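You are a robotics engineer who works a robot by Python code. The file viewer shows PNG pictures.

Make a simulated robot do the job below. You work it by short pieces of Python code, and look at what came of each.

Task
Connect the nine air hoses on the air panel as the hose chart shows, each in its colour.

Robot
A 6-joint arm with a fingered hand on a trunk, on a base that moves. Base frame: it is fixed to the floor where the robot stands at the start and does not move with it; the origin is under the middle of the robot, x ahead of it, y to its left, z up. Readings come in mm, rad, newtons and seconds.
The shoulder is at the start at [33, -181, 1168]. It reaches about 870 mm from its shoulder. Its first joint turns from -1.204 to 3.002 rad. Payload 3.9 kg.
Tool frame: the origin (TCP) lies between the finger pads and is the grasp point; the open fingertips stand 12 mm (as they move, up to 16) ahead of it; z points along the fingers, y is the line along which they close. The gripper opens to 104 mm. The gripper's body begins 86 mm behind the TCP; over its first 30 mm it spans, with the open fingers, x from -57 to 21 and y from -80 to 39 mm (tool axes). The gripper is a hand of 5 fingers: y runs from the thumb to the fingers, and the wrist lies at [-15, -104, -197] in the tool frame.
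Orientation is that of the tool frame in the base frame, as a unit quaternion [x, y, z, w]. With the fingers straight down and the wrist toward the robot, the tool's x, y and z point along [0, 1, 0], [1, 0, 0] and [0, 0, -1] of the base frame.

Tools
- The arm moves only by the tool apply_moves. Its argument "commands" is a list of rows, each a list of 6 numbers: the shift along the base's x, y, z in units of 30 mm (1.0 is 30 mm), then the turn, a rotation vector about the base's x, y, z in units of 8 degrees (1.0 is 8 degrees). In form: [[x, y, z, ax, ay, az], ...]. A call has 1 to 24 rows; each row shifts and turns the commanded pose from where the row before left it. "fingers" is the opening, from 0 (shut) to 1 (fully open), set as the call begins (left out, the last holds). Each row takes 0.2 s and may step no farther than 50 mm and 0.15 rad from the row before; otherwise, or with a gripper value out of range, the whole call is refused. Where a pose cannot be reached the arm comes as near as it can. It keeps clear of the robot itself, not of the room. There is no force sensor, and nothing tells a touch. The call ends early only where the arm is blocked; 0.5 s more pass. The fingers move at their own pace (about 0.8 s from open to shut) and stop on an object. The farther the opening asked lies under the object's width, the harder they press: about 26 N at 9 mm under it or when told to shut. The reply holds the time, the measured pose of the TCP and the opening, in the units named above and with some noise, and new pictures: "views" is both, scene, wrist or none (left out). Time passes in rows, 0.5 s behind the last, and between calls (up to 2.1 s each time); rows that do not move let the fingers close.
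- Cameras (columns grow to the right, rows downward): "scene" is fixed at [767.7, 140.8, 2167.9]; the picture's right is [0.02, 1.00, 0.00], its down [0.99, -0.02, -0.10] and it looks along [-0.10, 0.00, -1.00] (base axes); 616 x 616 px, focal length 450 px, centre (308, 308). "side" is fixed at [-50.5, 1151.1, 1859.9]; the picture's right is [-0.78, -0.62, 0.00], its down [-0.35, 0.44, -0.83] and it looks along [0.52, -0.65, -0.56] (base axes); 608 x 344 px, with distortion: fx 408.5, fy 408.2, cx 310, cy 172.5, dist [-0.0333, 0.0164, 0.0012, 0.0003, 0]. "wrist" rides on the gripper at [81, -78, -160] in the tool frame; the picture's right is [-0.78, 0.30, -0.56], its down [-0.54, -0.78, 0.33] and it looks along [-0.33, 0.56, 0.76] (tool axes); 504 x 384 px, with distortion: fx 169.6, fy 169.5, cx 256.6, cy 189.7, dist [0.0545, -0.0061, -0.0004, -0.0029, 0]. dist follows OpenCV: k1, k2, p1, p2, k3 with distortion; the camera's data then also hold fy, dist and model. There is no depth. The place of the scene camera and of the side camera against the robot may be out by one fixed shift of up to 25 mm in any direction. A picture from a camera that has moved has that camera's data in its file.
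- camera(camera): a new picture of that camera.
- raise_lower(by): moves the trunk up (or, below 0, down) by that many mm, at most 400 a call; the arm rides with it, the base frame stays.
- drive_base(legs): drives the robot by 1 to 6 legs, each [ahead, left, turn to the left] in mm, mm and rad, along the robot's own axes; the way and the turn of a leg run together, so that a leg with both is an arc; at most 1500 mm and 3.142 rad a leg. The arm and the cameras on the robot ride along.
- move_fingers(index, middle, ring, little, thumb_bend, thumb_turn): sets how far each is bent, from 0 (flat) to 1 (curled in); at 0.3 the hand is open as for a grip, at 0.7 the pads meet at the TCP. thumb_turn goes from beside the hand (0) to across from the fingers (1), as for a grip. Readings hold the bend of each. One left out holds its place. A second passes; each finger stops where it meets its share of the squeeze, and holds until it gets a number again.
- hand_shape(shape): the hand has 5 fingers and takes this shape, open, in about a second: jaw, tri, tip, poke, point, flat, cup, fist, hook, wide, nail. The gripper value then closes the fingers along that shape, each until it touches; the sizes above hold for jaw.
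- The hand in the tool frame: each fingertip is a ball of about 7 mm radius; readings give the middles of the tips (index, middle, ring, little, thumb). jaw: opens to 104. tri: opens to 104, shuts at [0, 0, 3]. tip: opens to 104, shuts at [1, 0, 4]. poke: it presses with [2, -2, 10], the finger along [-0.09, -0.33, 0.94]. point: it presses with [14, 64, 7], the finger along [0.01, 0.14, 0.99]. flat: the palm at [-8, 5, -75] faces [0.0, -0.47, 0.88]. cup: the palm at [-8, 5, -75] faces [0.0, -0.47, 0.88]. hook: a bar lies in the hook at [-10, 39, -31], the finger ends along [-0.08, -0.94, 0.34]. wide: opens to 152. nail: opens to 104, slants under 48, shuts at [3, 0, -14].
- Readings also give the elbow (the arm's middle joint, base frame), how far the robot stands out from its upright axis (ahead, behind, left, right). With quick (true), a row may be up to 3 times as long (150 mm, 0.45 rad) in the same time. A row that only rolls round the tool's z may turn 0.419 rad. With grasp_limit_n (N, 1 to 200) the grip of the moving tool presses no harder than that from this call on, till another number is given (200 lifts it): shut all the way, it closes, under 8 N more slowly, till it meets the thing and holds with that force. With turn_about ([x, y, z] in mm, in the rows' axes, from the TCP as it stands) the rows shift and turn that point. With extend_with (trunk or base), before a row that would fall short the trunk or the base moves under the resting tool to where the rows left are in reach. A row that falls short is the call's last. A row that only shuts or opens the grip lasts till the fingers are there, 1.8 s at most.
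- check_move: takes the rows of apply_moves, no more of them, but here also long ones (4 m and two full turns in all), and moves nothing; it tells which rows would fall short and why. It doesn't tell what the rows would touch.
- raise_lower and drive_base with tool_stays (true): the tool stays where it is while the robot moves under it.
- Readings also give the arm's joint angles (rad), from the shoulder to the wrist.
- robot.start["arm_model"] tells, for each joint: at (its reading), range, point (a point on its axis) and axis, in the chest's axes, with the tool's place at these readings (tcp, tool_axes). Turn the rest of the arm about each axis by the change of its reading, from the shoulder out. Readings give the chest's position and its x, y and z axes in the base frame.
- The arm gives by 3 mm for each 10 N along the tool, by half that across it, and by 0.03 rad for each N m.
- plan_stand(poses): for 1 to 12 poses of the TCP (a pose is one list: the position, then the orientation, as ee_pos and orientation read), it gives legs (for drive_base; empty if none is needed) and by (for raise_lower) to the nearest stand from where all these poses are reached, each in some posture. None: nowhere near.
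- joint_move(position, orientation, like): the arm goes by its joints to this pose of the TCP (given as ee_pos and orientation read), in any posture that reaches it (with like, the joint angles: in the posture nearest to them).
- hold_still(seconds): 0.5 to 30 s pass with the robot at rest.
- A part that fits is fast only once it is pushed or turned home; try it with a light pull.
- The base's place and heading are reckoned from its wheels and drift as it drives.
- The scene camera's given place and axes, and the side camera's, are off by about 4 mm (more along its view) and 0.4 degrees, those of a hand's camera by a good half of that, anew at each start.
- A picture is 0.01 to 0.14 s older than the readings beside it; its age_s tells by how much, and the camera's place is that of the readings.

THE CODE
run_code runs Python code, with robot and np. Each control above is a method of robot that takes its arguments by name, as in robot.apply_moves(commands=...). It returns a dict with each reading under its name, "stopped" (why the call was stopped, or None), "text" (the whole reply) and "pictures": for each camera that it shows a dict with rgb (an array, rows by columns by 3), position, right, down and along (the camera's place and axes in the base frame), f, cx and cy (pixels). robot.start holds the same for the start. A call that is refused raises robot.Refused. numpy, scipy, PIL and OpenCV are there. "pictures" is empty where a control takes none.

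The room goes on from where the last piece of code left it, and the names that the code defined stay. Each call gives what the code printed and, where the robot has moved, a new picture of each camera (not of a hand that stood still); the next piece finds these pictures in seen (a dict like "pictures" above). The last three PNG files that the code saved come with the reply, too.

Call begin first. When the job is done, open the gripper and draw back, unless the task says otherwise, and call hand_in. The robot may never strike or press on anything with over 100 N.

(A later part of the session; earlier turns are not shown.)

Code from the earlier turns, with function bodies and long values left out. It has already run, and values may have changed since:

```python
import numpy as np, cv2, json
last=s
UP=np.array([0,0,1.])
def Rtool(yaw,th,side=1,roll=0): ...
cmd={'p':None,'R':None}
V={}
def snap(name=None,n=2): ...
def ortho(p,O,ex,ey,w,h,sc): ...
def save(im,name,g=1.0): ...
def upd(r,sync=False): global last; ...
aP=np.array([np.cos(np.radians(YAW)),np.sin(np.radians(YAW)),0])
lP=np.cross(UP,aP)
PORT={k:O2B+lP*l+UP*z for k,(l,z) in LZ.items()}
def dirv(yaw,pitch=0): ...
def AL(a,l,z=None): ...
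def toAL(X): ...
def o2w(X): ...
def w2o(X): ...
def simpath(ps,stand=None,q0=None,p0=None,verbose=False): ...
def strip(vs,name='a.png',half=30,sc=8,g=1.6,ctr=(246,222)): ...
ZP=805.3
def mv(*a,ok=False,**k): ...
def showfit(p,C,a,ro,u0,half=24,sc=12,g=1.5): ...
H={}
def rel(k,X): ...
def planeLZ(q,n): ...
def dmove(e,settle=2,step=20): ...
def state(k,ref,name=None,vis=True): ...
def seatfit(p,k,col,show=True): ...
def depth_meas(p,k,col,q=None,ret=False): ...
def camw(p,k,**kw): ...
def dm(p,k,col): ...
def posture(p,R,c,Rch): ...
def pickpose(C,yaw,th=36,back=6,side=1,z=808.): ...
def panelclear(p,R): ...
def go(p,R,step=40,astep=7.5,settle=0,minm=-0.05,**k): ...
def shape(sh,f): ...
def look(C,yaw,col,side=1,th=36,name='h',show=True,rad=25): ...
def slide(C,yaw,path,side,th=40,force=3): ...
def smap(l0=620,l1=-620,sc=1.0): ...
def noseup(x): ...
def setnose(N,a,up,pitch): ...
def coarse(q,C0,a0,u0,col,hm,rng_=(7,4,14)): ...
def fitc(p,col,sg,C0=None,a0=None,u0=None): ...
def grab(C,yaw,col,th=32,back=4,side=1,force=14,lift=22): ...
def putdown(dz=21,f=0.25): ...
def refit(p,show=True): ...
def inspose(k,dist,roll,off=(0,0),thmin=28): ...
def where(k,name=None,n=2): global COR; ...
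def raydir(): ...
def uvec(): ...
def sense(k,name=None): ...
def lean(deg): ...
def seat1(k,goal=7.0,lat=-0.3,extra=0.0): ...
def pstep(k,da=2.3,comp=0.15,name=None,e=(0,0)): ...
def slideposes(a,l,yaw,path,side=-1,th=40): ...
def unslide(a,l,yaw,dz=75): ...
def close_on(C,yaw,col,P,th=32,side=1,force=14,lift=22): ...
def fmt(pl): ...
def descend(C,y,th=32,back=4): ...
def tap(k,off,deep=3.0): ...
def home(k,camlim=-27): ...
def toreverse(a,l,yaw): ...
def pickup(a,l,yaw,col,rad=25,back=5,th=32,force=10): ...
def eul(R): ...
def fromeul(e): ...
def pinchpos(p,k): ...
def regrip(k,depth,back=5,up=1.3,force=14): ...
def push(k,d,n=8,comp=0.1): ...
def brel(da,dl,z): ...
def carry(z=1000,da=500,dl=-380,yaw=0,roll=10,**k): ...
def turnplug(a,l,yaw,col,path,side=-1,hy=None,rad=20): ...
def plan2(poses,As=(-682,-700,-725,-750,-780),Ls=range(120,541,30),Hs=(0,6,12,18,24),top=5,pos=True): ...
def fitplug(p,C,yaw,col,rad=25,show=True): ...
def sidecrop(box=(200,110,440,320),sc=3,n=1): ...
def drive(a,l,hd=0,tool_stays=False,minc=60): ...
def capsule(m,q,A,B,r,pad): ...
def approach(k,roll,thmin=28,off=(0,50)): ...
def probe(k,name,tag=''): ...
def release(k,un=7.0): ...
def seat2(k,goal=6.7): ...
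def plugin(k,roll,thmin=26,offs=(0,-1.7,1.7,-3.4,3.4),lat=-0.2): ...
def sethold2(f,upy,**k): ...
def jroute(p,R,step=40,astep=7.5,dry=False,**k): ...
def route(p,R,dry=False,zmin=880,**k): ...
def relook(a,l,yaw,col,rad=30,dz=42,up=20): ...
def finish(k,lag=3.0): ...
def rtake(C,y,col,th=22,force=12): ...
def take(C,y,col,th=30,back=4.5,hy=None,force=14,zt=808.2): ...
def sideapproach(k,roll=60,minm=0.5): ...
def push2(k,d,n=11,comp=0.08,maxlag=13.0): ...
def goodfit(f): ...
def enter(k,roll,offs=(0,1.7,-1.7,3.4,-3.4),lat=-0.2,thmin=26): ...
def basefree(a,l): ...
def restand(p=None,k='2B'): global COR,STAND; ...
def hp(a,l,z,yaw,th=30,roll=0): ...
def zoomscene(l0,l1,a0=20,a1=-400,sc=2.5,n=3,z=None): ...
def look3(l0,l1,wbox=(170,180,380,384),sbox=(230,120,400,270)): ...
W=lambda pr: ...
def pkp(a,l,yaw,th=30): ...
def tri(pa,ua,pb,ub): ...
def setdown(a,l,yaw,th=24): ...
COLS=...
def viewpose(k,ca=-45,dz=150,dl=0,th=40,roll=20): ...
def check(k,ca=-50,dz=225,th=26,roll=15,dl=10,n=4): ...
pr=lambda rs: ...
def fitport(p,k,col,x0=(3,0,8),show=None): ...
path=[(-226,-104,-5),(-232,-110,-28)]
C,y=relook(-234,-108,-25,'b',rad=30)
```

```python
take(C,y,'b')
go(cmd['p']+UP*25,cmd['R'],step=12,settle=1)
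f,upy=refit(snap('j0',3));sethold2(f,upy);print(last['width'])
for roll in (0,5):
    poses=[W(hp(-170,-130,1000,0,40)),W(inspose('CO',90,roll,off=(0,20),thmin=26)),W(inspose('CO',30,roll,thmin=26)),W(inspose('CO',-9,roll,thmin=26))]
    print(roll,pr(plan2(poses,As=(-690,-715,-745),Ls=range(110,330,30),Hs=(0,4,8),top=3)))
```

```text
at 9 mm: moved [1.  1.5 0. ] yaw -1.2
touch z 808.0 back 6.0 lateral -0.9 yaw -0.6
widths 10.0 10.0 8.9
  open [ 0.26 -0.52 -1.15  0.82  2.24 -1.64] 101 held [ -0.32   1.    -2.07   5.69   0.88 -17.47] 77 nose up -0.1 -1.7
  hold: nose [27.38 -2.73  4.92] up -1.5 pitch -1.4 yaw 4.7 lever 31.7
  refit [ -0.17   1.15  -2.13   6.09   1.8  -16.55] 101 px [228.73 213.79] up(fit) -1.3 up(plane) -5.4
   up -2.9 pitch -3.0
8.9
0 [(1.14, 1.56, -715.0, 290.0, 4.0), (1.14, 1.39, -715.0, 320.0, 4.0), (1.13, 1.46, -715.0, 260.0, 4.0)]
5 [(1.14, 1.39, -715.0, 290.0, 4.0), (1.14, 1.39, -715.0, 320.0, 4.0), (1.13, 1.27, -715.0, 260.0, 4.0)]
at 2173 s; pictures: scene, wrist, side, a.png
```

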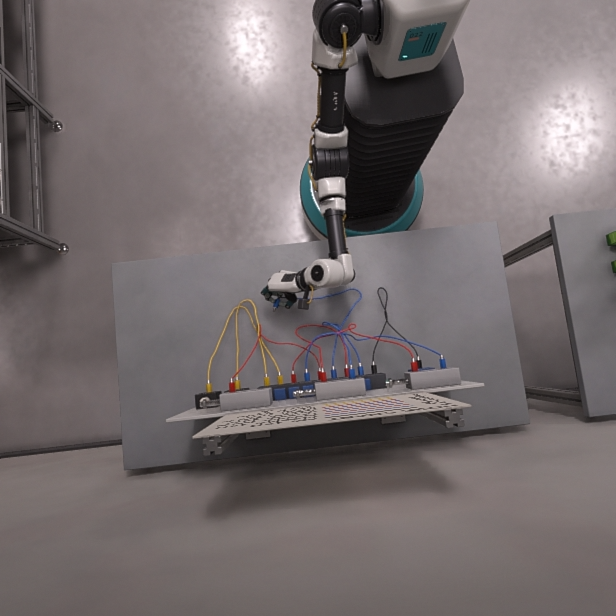

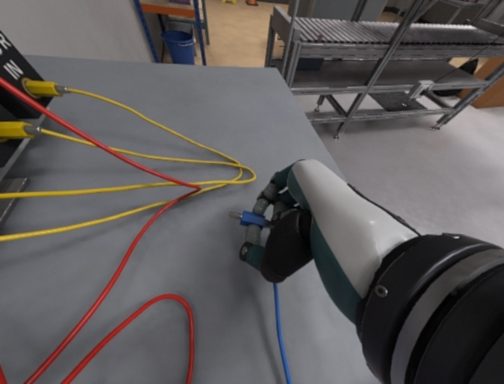

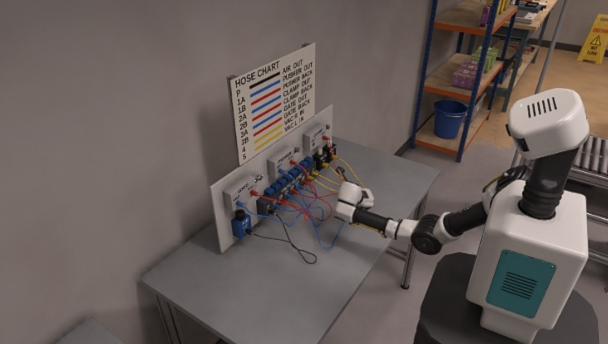

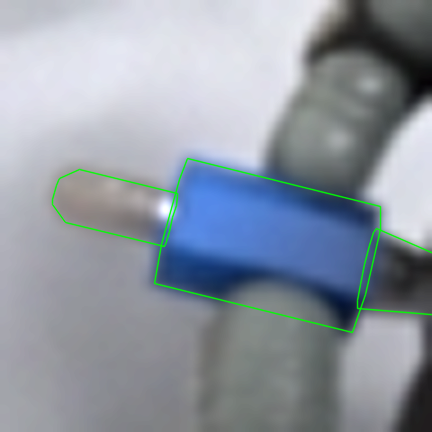

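```python
seq=[(-240,-150,880,-15,31),(-235,-205,920,-8,35),(-190,-185,985,0,40)]
print(simpath([hp(*s) for s in seq])[0])
for s in seq: route(*hp(*s),step=15,astep=4)
drive(-715,285,4,tool_stays=True)
route(*hp(-125,-160,1015,5,33,3),step=15,astep=4,settle=2);restand(k='CO')
f,upy=refit(snap('j0',3));print(last['width'])
look3(200,-330,wbox=(140,130,380,384),sbox=(260,130,420,270))
```

```text
[1.96, 2.23, 2.49]
base a,l,hd [-709.2  282.     4. ]
stand [-3.0961 14.5812  0.0189] px 6711 rms 0.76 
  refit [  1.08   2.97   2.71  10.15  10.61 -16.21] 548 px [226.56 212.78] up(fit) 7.5 up(plane) -4.6
8.0
at 2184 s; pictures: scene, wrist, side, a.png, m.png
```

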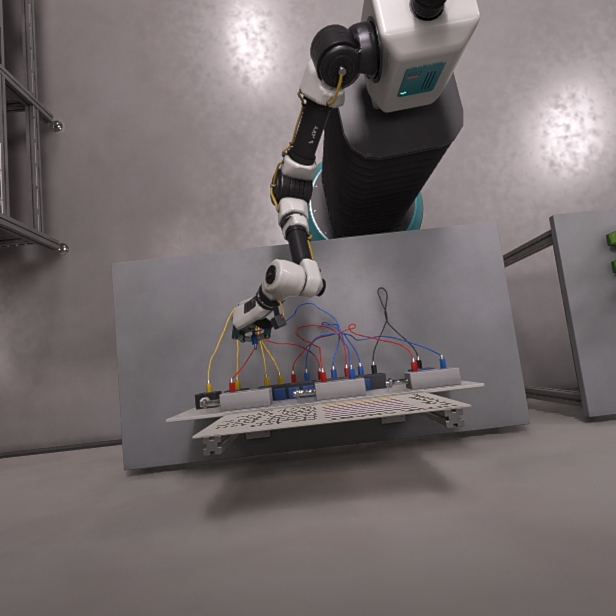

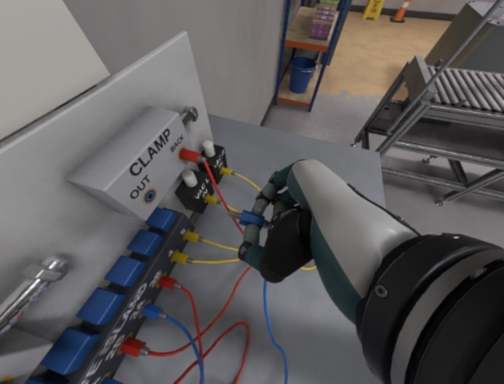

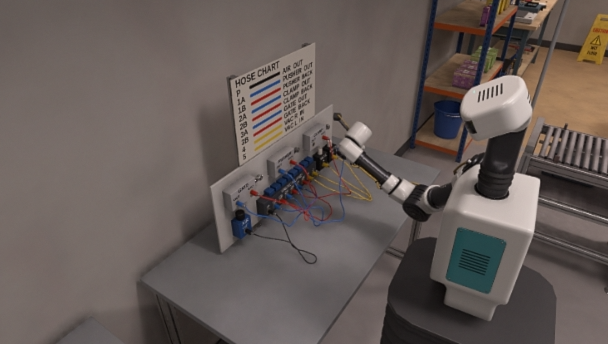

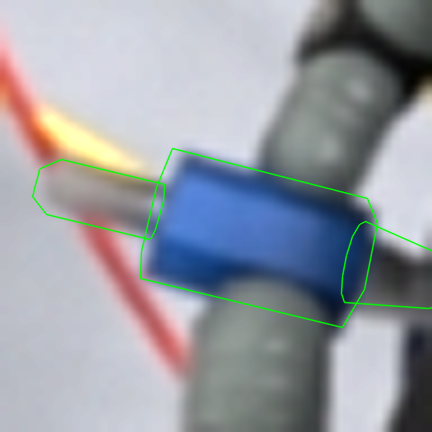

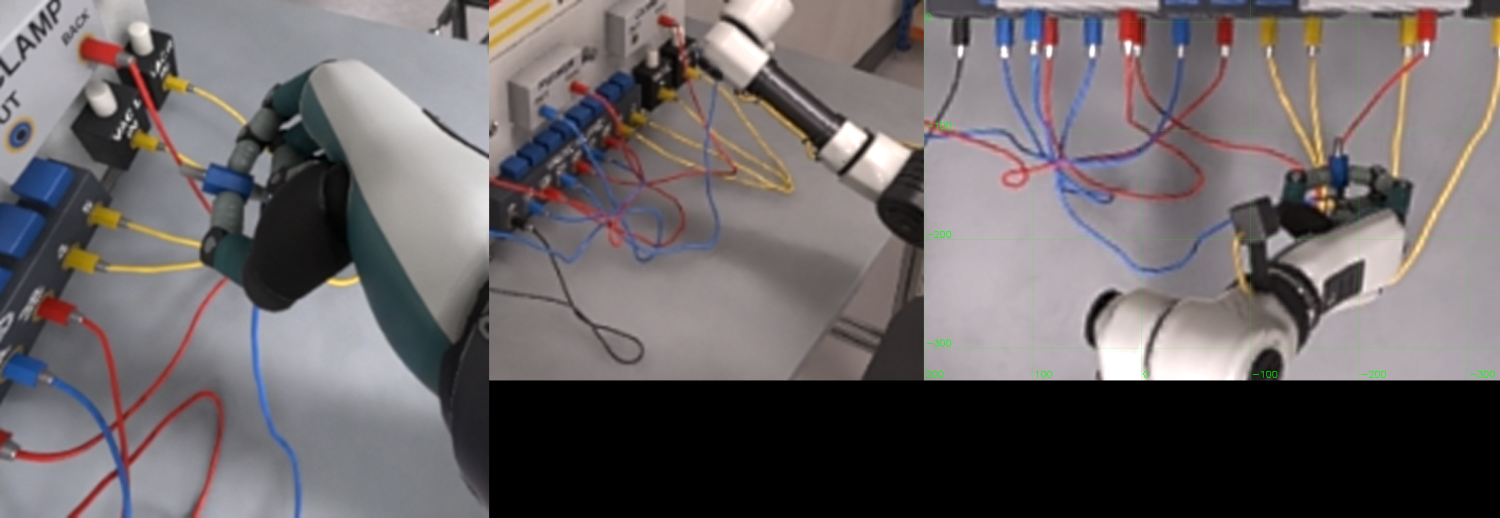

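```python
go(*inspose('CO',50,0,thmin=26),step=15,astep=4,settle=2);restand(k='CO')
f,upy=refit(snap('j0',3));print(goodfit(f))
if goodfit(f): sethold2(f,upy)
go(*inspose('CO',25,0,thmin=26),step=12,astep=4,settle=2)
f,upy=refit(snap('j1',3));print(goodfit(f),last['width'],simpath([inspose('CO',-9,0,thmin=26)])[0])
```

```text
stand [-3.1768 15.8597  0.0213] px 2288 rms 0.52 
  refit [ -0.43   2.92   2.88   3.1   -4.93 -16.47] 250 px [228.72 213.38] up(fit) 0.6 up(plane) -4.4
True
   up -1.4 pitch -6.0
  refit [  0.78   2.3    0.79   5.85   5.38 -14.16] 433 px [227.43 212.45] up(fit) 3.2 up(plane) -3.1
False 8.0 [1.71]
at 2187 s; pictures: scene, wrist, side, a.png
```

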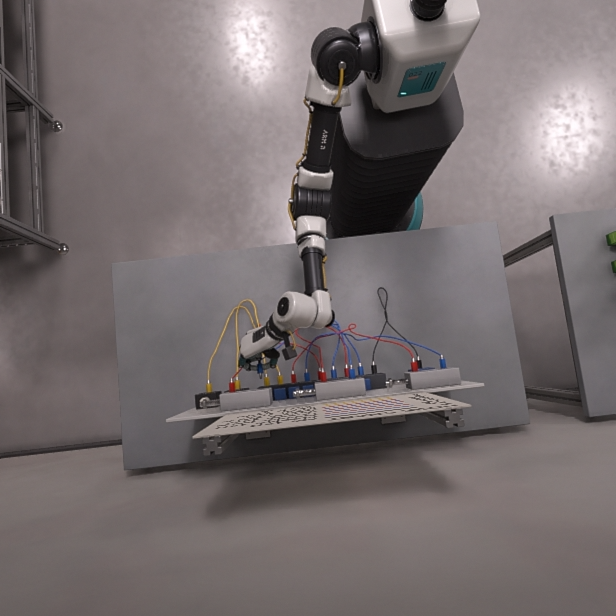

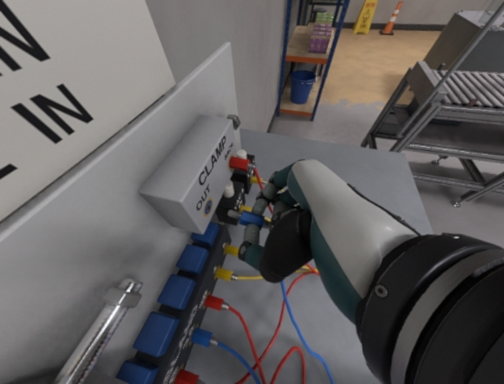

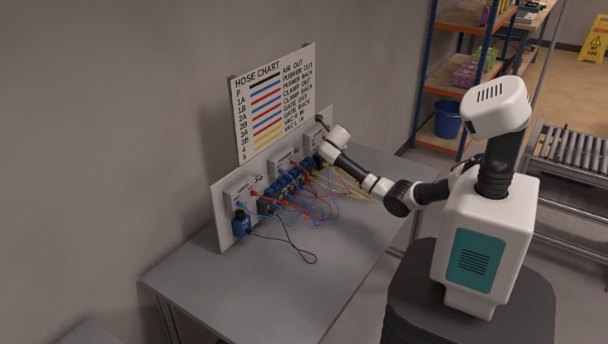

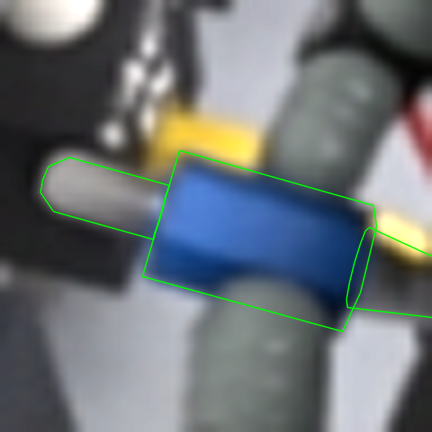

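```python
ims=[];fs=[]
for dist,off in ((40,(20,0)),(52,(25,0)),(45,(35,0)),(45,(12,0))):
    go(*inspose('CO',dist,0,off=off,thmin=26),step=15,settle=2);p=snap('j0',4);f,upy=refit(p,show=False);fs.append((f,upy));ims.append(showfit(p,*f[:3],H['u'],sc=7,g=2))
save(np.hstack(ims),'a.png')
```

```text
refit [  0.82   2.36   1.34   8.53   8.47 -16.75] 208 px [227.13 212.71] up(fit) 5.2 up(plane) -4.0
  refit [  0.     2.88   2.17   4.1    0.1  -15.54] 187 px [228.07 212.9 ] up(fit) 2.2 up(plane) -3.7
  refit [ -0.27   2.16   0.7    5.72   0.62 -16.95] 136 px [228.41 213.54] up(fit) 1.0 up(plane) -5.0
  refit [ -0.38   2.95   2.38   5.49   0.67 -17.03] 274 px [228.18 213.4 ] up(fit) 2.7 up(plane) -4.9
at 2190 s; pictures: scene, wrist, side, a.png
```

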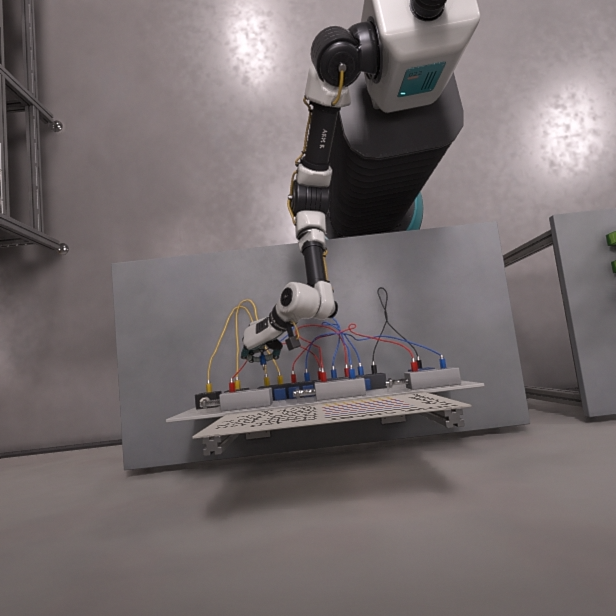

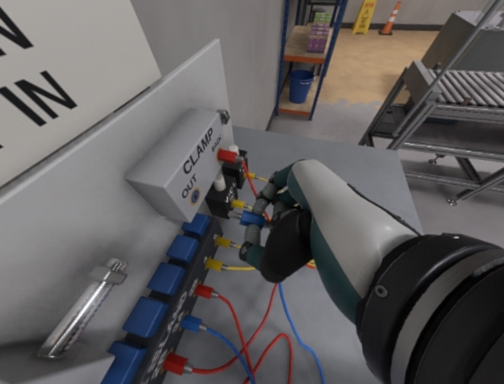

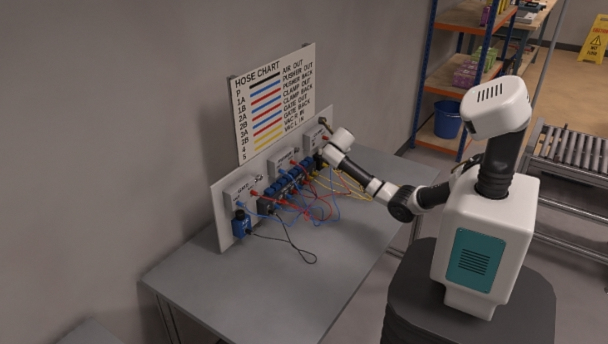

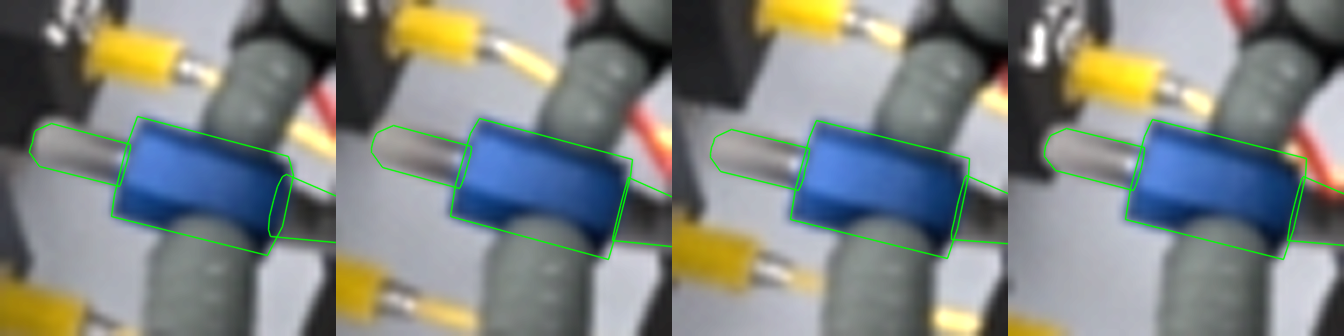

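```python
FITAT=[45,(35,0)]
sethold2(*fs[2])
ok=enter('CO',0,offs=(-1.7,0,-3.4,1.7,-5.0),thmin=26);print(ok)
if ok:
    ok=seat2('CO',goal=7.3);print(ok)
snap('z0');strip(['tp','z0'],ctr=(243,214),half=30,sc=7,g=1.8)
```

```text
up -1.5 pitch -4.0
  refit [ -0.17   2.31   0.86   5.48   1.57 -16.69] 125 px [228.29 213.29] up(fit) 1.6 up(plane) -4.5
   up -1.0 pitch -2.7
tap -1.7 from [-1.9 -1.  -1.3] to [ 2.7 -0.2 -1.2] shift [1. 0.] dep 1.7 dm 2.32 w 7.9
True
   cmd 3.0 dm 2.4 dep 1.7 nose [ 2.7 -0.2 -1.3] pinch [-29.8  -1.    0.9] shift [1. 0.] w 7.9 cam -37
  push cmd 5.4 dm 4.67 dep 3.9 nose [ 5.4  0.3 -0.1] pinch [-27.1  -0.4   2. ] shift [ 1.6 -0.2] w 8.3 cam -35
  push cmd 7.8 dm 7.13 dep 7.0 nose [ 7.7 -0.  -1.5] pinch [-24.8  -0.9   0.7] shift [ 1.  -0.8] w 8.3 cam -34
  push cmd 10.2 dm 7.94 dep 7.9 nose [8.8 0.6 0. ] pinch [-23.8  -0.2   2.2] shift [ 1.2 -0.8] w 8.3 cam -31
True
at 2197 s; pictures: scene, wrist, side, a.png
```

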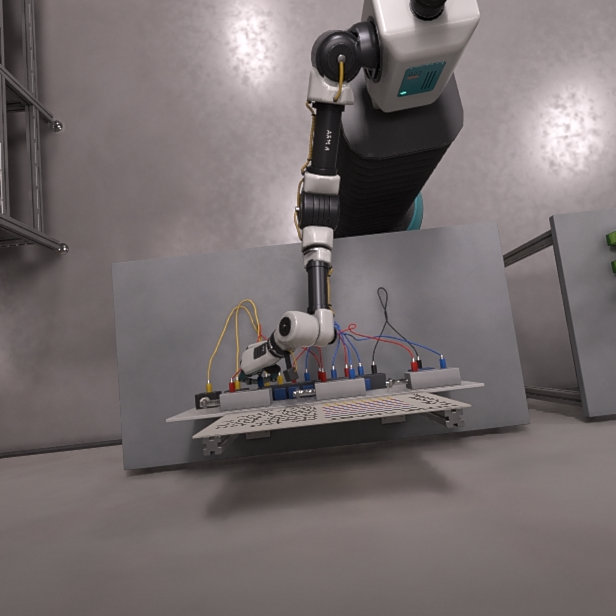

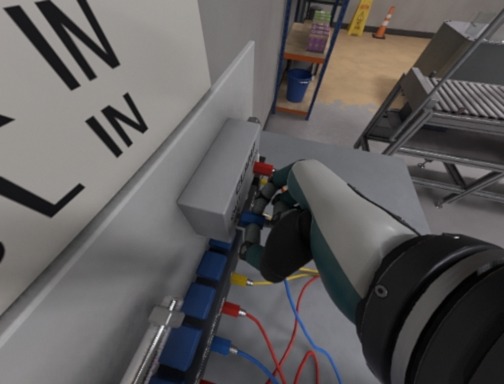

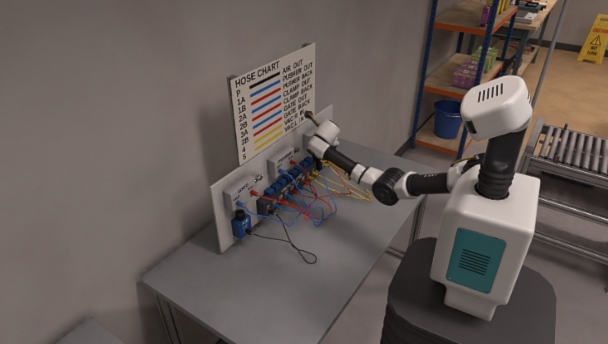

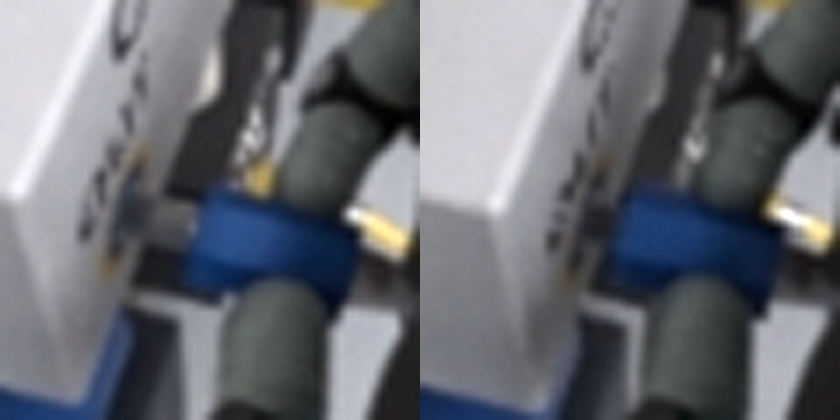

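```python
ok=finish('CO',lag=1.2);print(ok)
if ok: release('CO')
```

```text
open [-22.9   0.6   2.5] dm 7.68
regrip [-38.4  -0.    0.1] [-38.6  -0.3  -0.2] w 5.6 dm -4.45
False
at 2204 s; pictures: scene, wrist, side, a.png
```

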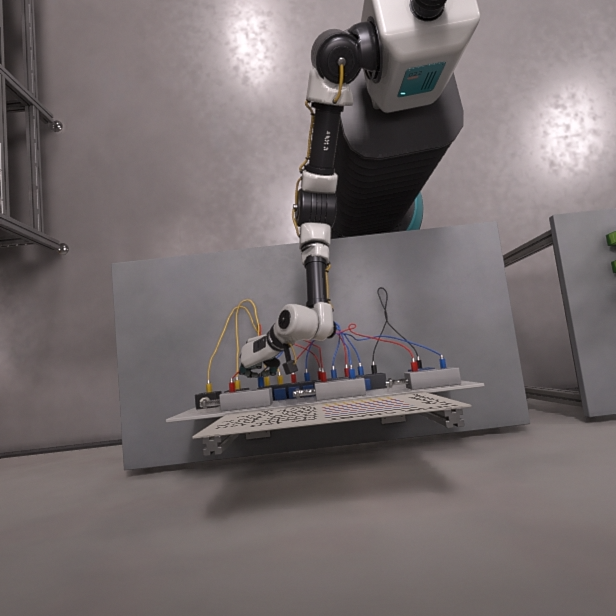

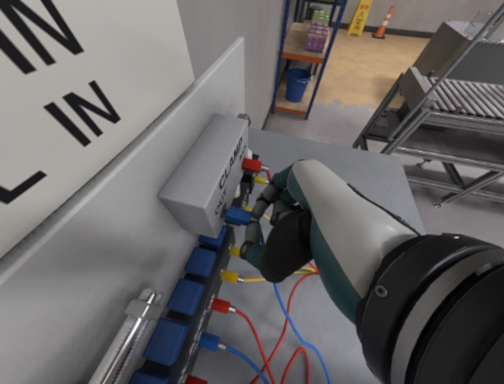

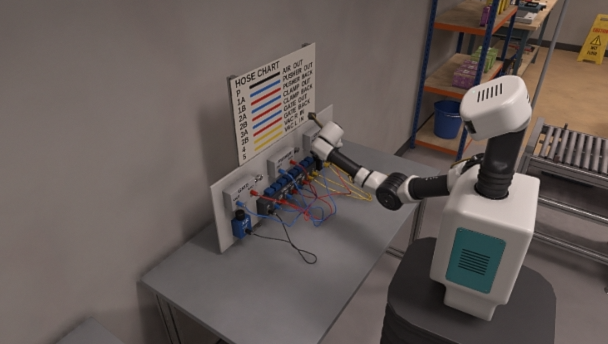

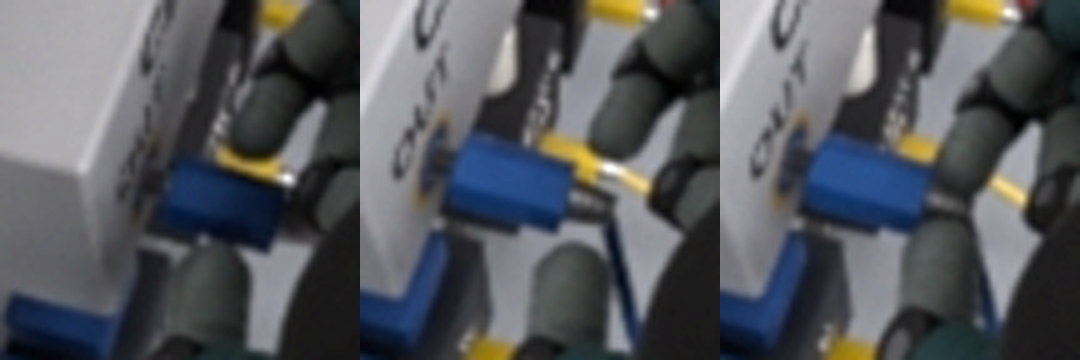

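```python
o=fitport(snap('f0',3),'CO','b',x0=(7.5,0,2))
names=[];ca=7.5;prev=7.5;x0=pinchpos(V['f0'],'CO')[0]
for i in range(7):
    da=2.4 if prev<12.3 else 1.8
    dmove((da,0.08*da,0.08*da),settle=1);ca+=da;p=snap('f%d'%(i+1),3);names.append('f%d'%(i+1));x=pinchpos(p,'CO');d=7.0+x[0]-x0;ft=last['fingertips']
    print('cmd',round(ca,1),'by pinch',round(d,1),'dm',dm(p,'CO','b'),'pinch',x.round(1),'w',last['width'],ft[0],ft[4])
    if last['width']<1.5 or last['width']>9.0 or ft[0][0]>6.2 or ca-d>11.5: break
    if prev>13 and d>13 and d-prev<0.7 and ca-d>7.5: print('home');break
    prev=d
strip(names[-3:],ctr=(243,214),half=30,sc=6,g=1.8)
```

```text
depth,yaw,pitch,roll [  5.9  -7.4  -9.3 -21.4] cost 409 centre [-19.6   2.5   3.3] ferrule [-37.2   4.8   6.2] pinch [-38.6  -0.3  -0.2]
cmd 9.9 by pinch 8.0 dm 8.02 pinch [-37.6  -1.1   0.3] w 4.5 [3.9, 8.1, -12.9] [1.3, -13.7, -15.0]
cmd 12.3 by pinch 9.5 dm 8.7 pinch [-36.1  -1.7  -0.6] w 4.5 [3.9, 8.1, -12.9] [1.3, -13.7, -15.0]
cmd 14.7 by pinch 10.3 dm 9.27 pinch [-35.2  -1.8   0.5] w 4.6 [3.9, 8.1, -12.9] [-0.1, -12.7, -14.5]
cmd 17.1 by pinch 14.0 dm 12.84 pinch [-31.6  -1.9  -0.8] w 4.6 [3.9, 8.1, -12.9] [1.2, -13.6, -15.3]
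cmd 18.9 by pinch 14.6 dm 13.42 pinch [-31.   -1.2   0.4] w 4.6 [3.9, 8.1, -12.9] [0.4, -13.4, -15.2]
cmd 20.7 by pinch 15.0 dm 13.5 pinch [-30.6  -1.3   0.9] w 4.6 [3.9, 8.1, -12.9] [-0.1, -11.6, -15.6]
cmd 22.5 by pinch 15.4 dm 13.55 pinch [-30.2  -1.3   0.9] w 5.1 [3.9, 8.1, -12.9] [-0.1, -11.6, -15.6]
at 2208 s; pictures: scene, wrist, side, a.png
```

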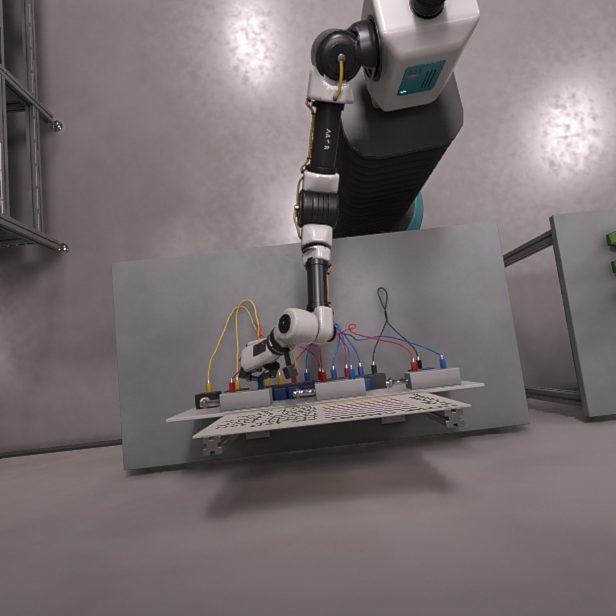

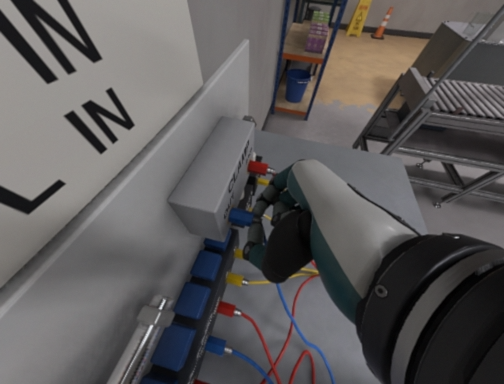

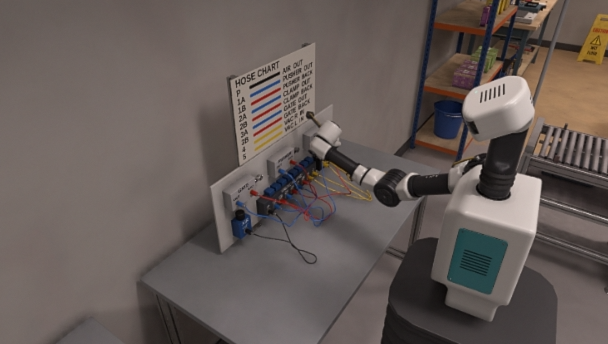

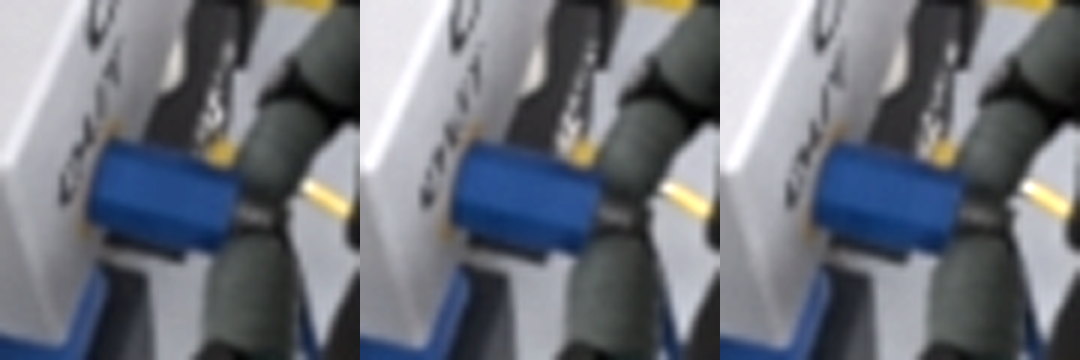

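```python
release('CO')
def check(k,ca=-50,dz=225,th=26,roll=15,dl=10,n=4,move=go):
    P,R=viewpose(k,ca=ca,dz=dz,th=th,roll=roll,dl=dl)
    if panelclear(o2w(P),R)<15: raise RuntimeError('close')
    move(P,R,step=25,astep=5,settle=2);return meas(k,snap('c'+k,n))
def meas(k,p):
    q=camw(p,k,maskplug=False)
    d=depth_meas(p,k,COLS[k],q=q);q=dict(q);q['rgb']=p['rgb']
    im=ortho(q,PORT[k]+aP*12+lP*22,-lP,-aP,44,56,4);im=np.clip(im*1.8,0,255).astype(np.uint8)
    cv2.line(im,(0,48),(24,48),(0,255,0),1);cv2.line(im,(152,48),(176,48),(0,255,0),1);cv2.putText(im,'%s %.2f'%(k,d),(4,218),0,0.55,(255,255,255),2)
    return d,im
for k in ('CB','CO','PB','PO'):
    P,R=viewpose(k,ca=-50,dz=225,th=26,roll=5,dl=60);print(k,toAL(o2w(P)).round(),simpath([(P,R)])[0])
```

```text
released dm 13.77 13.35
CB [ -53. -226. 1056.] [1.52]
CO [ -53. -154. 1056.] [1.46]
PB [ -53.    4. 1056.] [1.16]
PO [ -53.   76. 1056.] [0.8]
at 2213 s; pictures: scene, wrist, side
```

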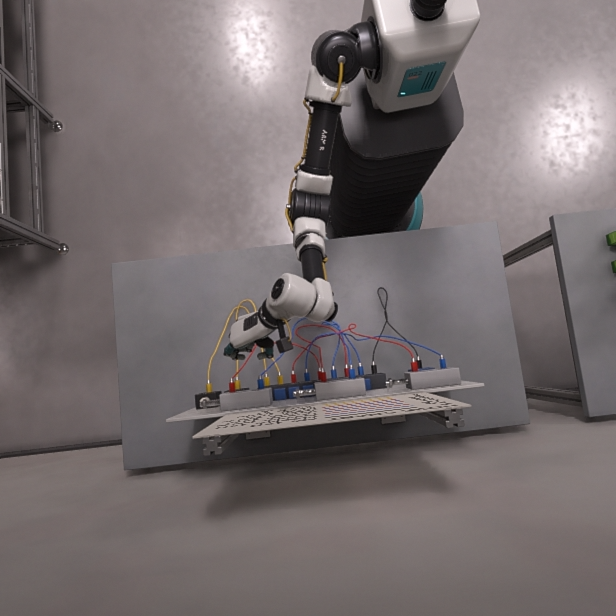

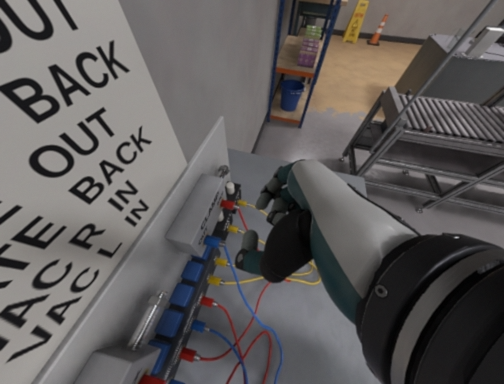

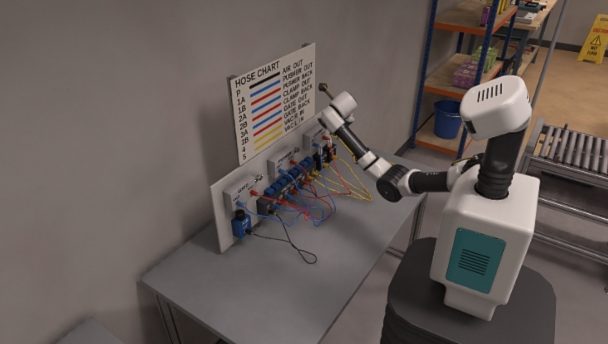

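```python
R2={}
for k in ('CB','CO'):
    R2[k]=check(k,roll=5,dl=60);print(k,R2[k][0])
P,R=viewpose('CO',ca=-50,dz=225,th=26,roll=5,dl=135);go(P,R,step=25,settle=2);snap('cM',6)
for k in ('PB','PO'):
    R2[k]=check(k,roll=5,dl=60,n=6);print(k,R2[k][0])
def lowmap(p,k,l0,l1,z,sc=3):
    q=dict(camw(p,k,maskplug=False));q['rgb']=p['rgb'];im=ortho(q,AL(15,l0,z),-lP,-aP,l0-l1,70,sc);im=np.clip(im*1.6,0,255).astype(np.uint8)
    for a in (0,-24): 
        for x in range(0,im.shape[1],12): cv2.line(im,(x,int((15-a)*sc)),(x+3,int((15-a)*sc)),(0,255,0),1)
    return im
save(np.hstack([R2[k][1] for k in ('PO','PB','CO','CB')]),'o.png')
save(np.vstack([lowmap(V[n],k,190,-190,873.4) for n,k in (('cM','3A'),('cPB','2A'),('cPO','1A'))]),'l.png')
```

```text
CB 13.85
CO 13.73
PB 13.52
PO 13.52
at 2220 s; pictures: scene, wrist, side, o.png, l.png
```

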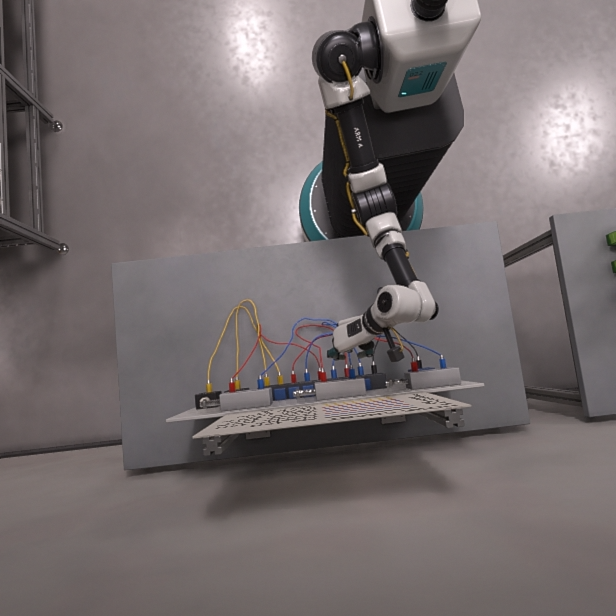

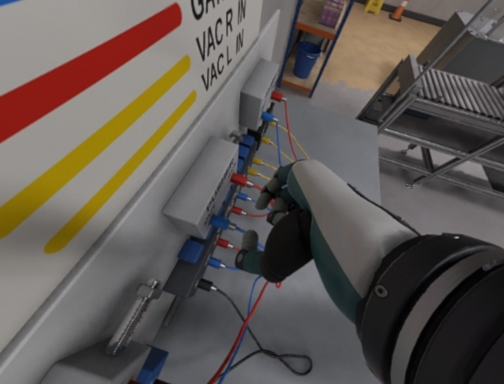

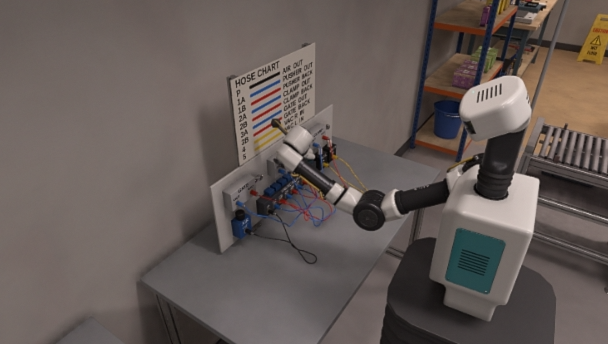

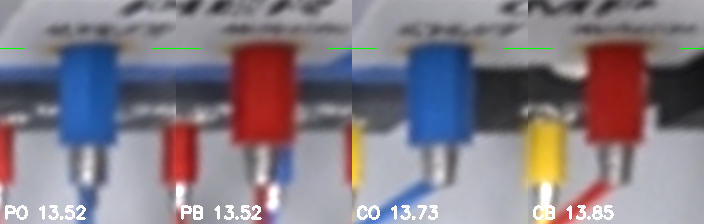

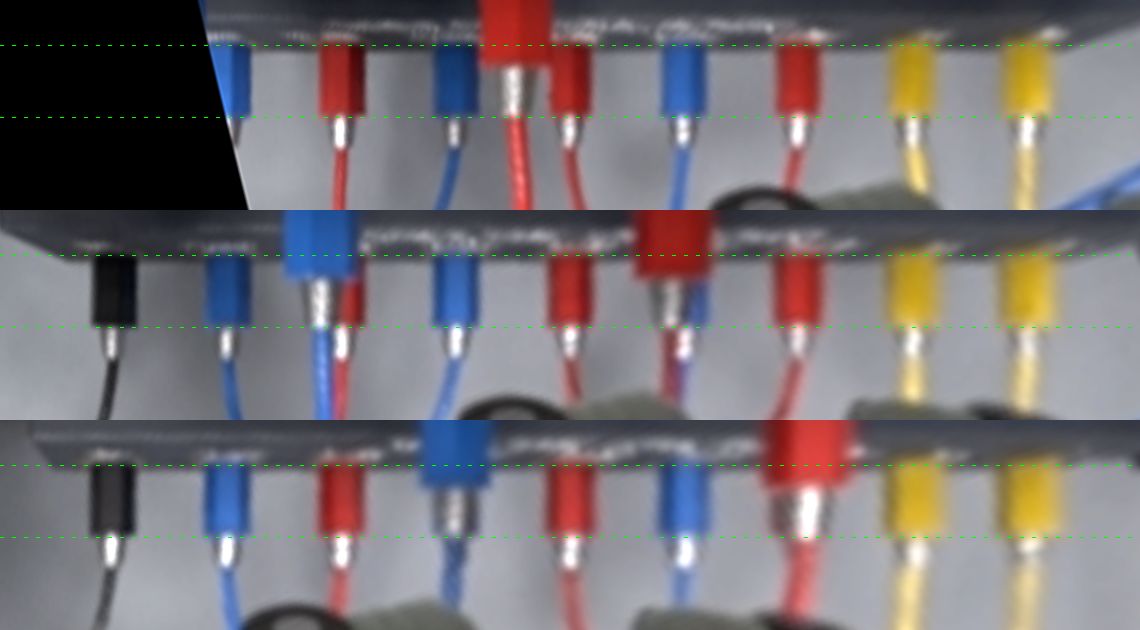

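```python
route(*hp(-135,-40,1110,5,36),step=25)
drive(-715,620,4);print(toAL(o2w(cmd['p'])).round());restand(k='GB')
for k in ('GB','GO'):
    P,R=viewpose(k,ca=-50,dz=225,th=26,roll=5,dl=60);print(k,simpath([(P,R)])[0])
    R2[k]=check(k,roll=5,dl=60,n=6);print(k,R2[k][0])
save(np.hstack([R2[k][1] for k in ('GO','GB')]),'o.png')
save(np.vstack([lowmap(V[n],k,400,40,873.4) for n,k in (('cGB','P'),('cGO','AIR'))]),'l.png')
```

```text
base a,l,hd [-718.7  624.     4.3]
[-146.  300. 1110.]
stand [-2.6709 14.7219  0.0221] px 1726 rms 1.86 REJECTED
GB [0.85]
GB 13.54
GO [1.32]
GO 13.79
at 2228 s; pictures: scene, wrist, side, o.png, l.png
```

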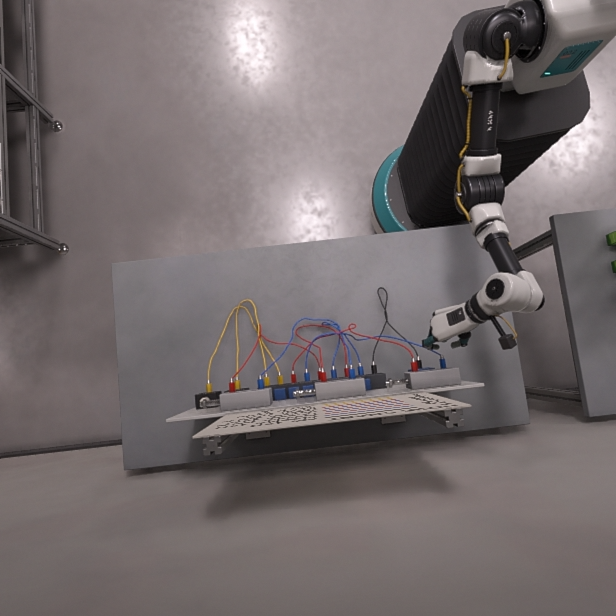

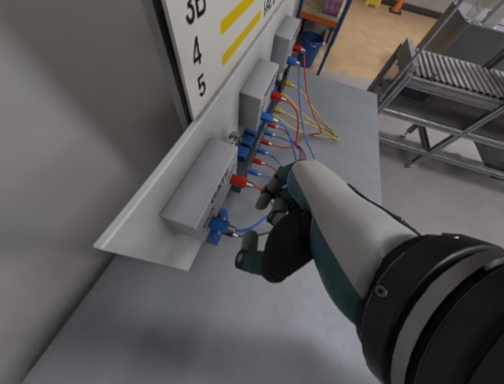

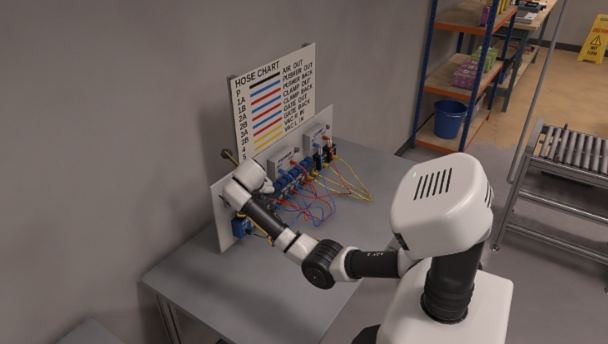

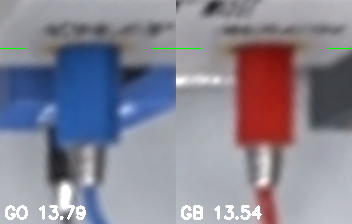

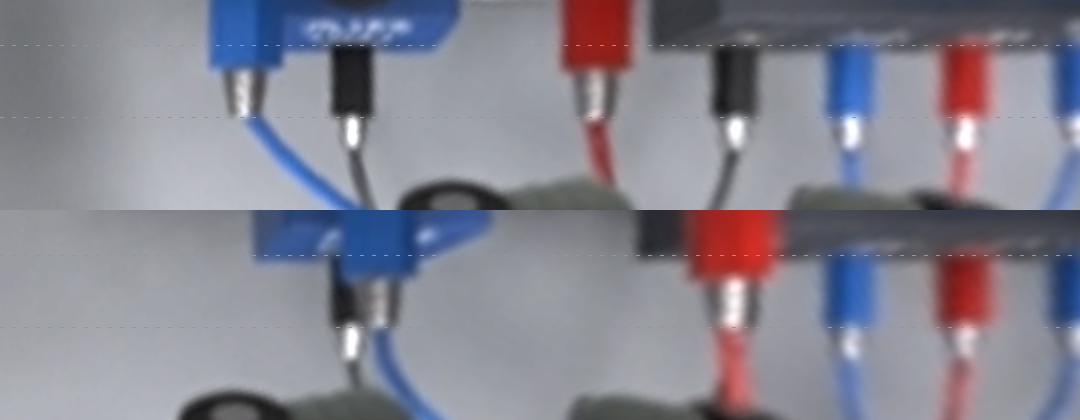

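```python
route(*hp(-150,290,1110,5,36),step=25)
drive(-880,260,8)
for s in [(-260,10,1100,75,40,0),(-260,0,1100,70,45,-15),(-250,-20,1080,60,40,0)]:
    try: print(s,route(*hp(*s),dry=True)[0])
    except Exception as e: print(s,'x',str(e)[:80])
save(zoomscene(420,-400,a1=-330,sc=1.7,n=5),'m.png');save(np.clip(sidecrop((200,35,390,275),4,n=5)*1.25,0,255).astype(np.uint8),'s.png')
```

```text
base a,l,hd [-880.5  255.8    8. ]
(-260, 10, 1100, 75, 40, 0) 0.84
(-260, 0, 1100, 70, 45, -15) 1.03
(-250, -20, 1080, 60, 40, 0) 0.86
at 2234 s; pictures: scene, wrist, side, m.png, s.png
```

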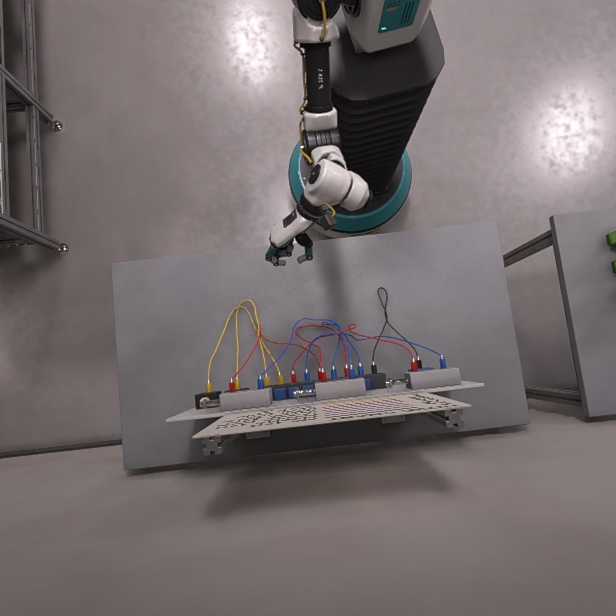

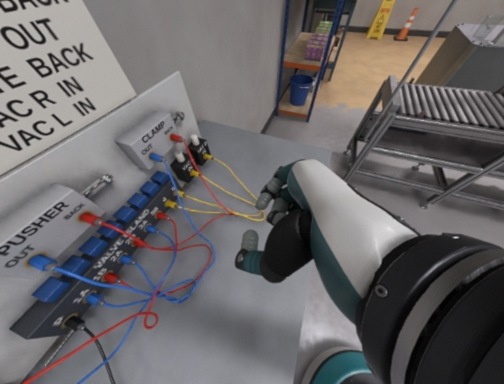

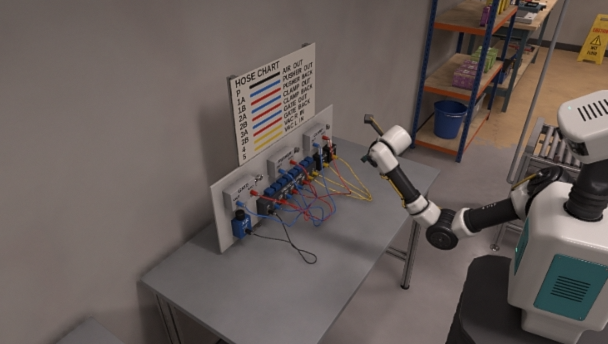

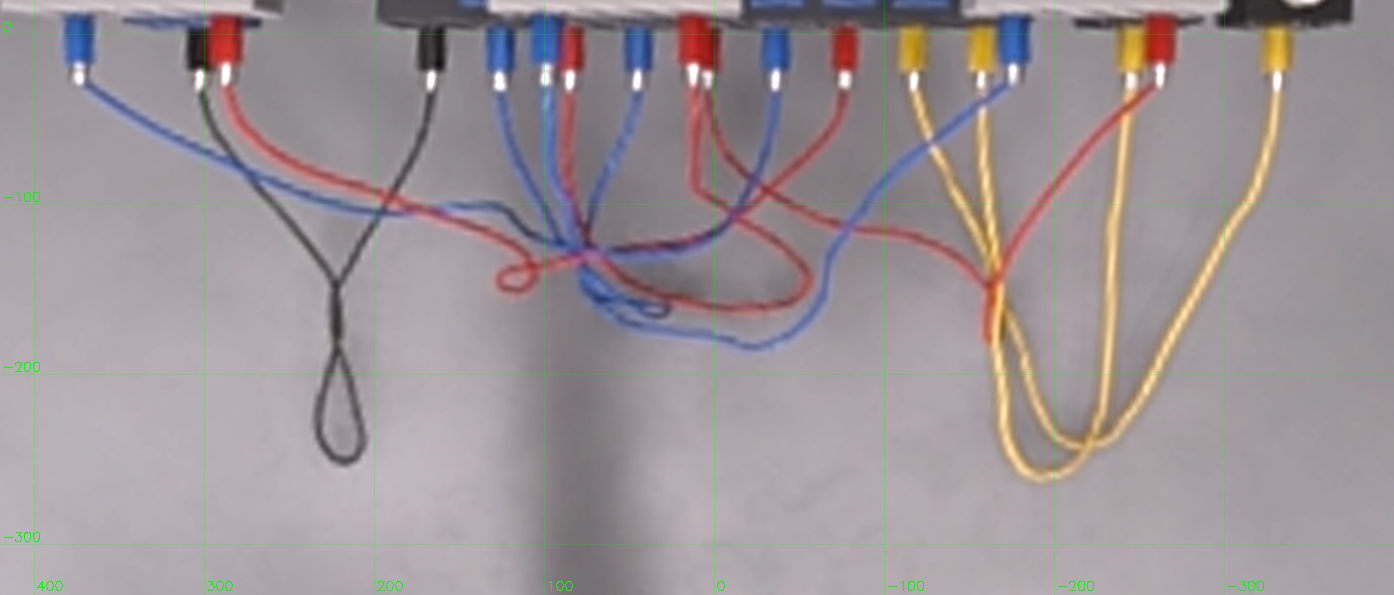

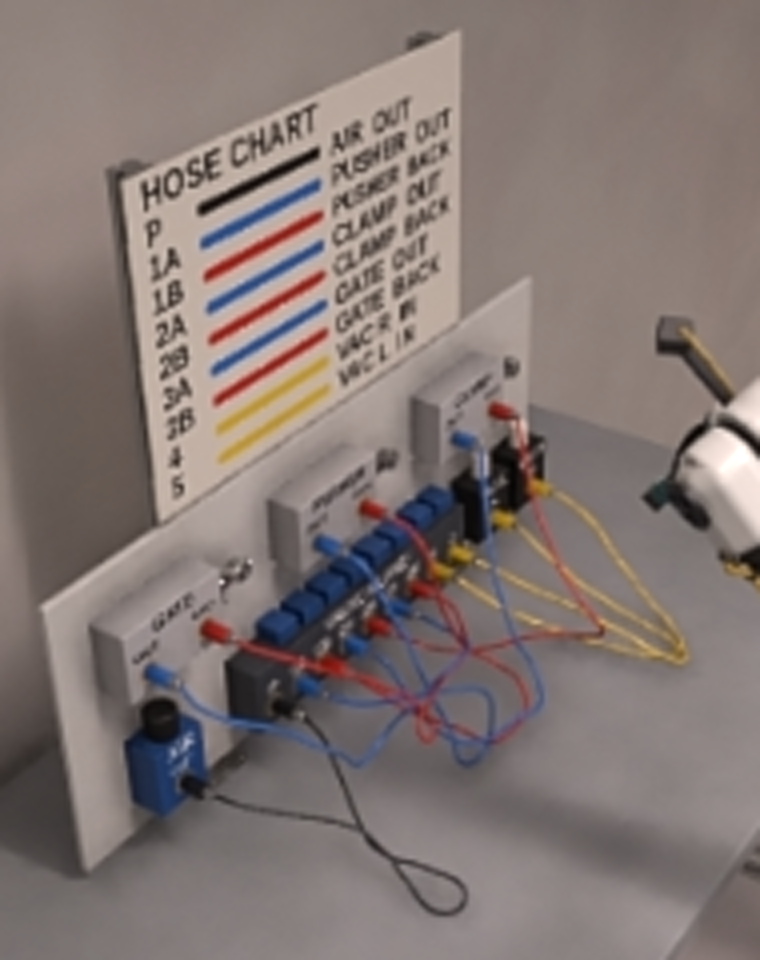

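```python
route(*hp(-265,0,1100,72,45,-15),step=25,settle=2)
p=snap('fin',6);save(np.clip(cv2.resize(p['rgb'][0:260,40:504],None,fx=3,fy=3,interpolation=cv2.INTER_CUBIC)*1.35,0,255).astype(np.uint8),'w.png')
mv(fingers=1.0,settle=4,quiet=True)
upd(robot.hold_still(seconds=3));print(last['width'],toAL(o2w(cmd['p'])).round())
```

```text
100.5 [-265.    0. 1100.]
at 2242 s; pictures: scene, wrist, side, w.png
```

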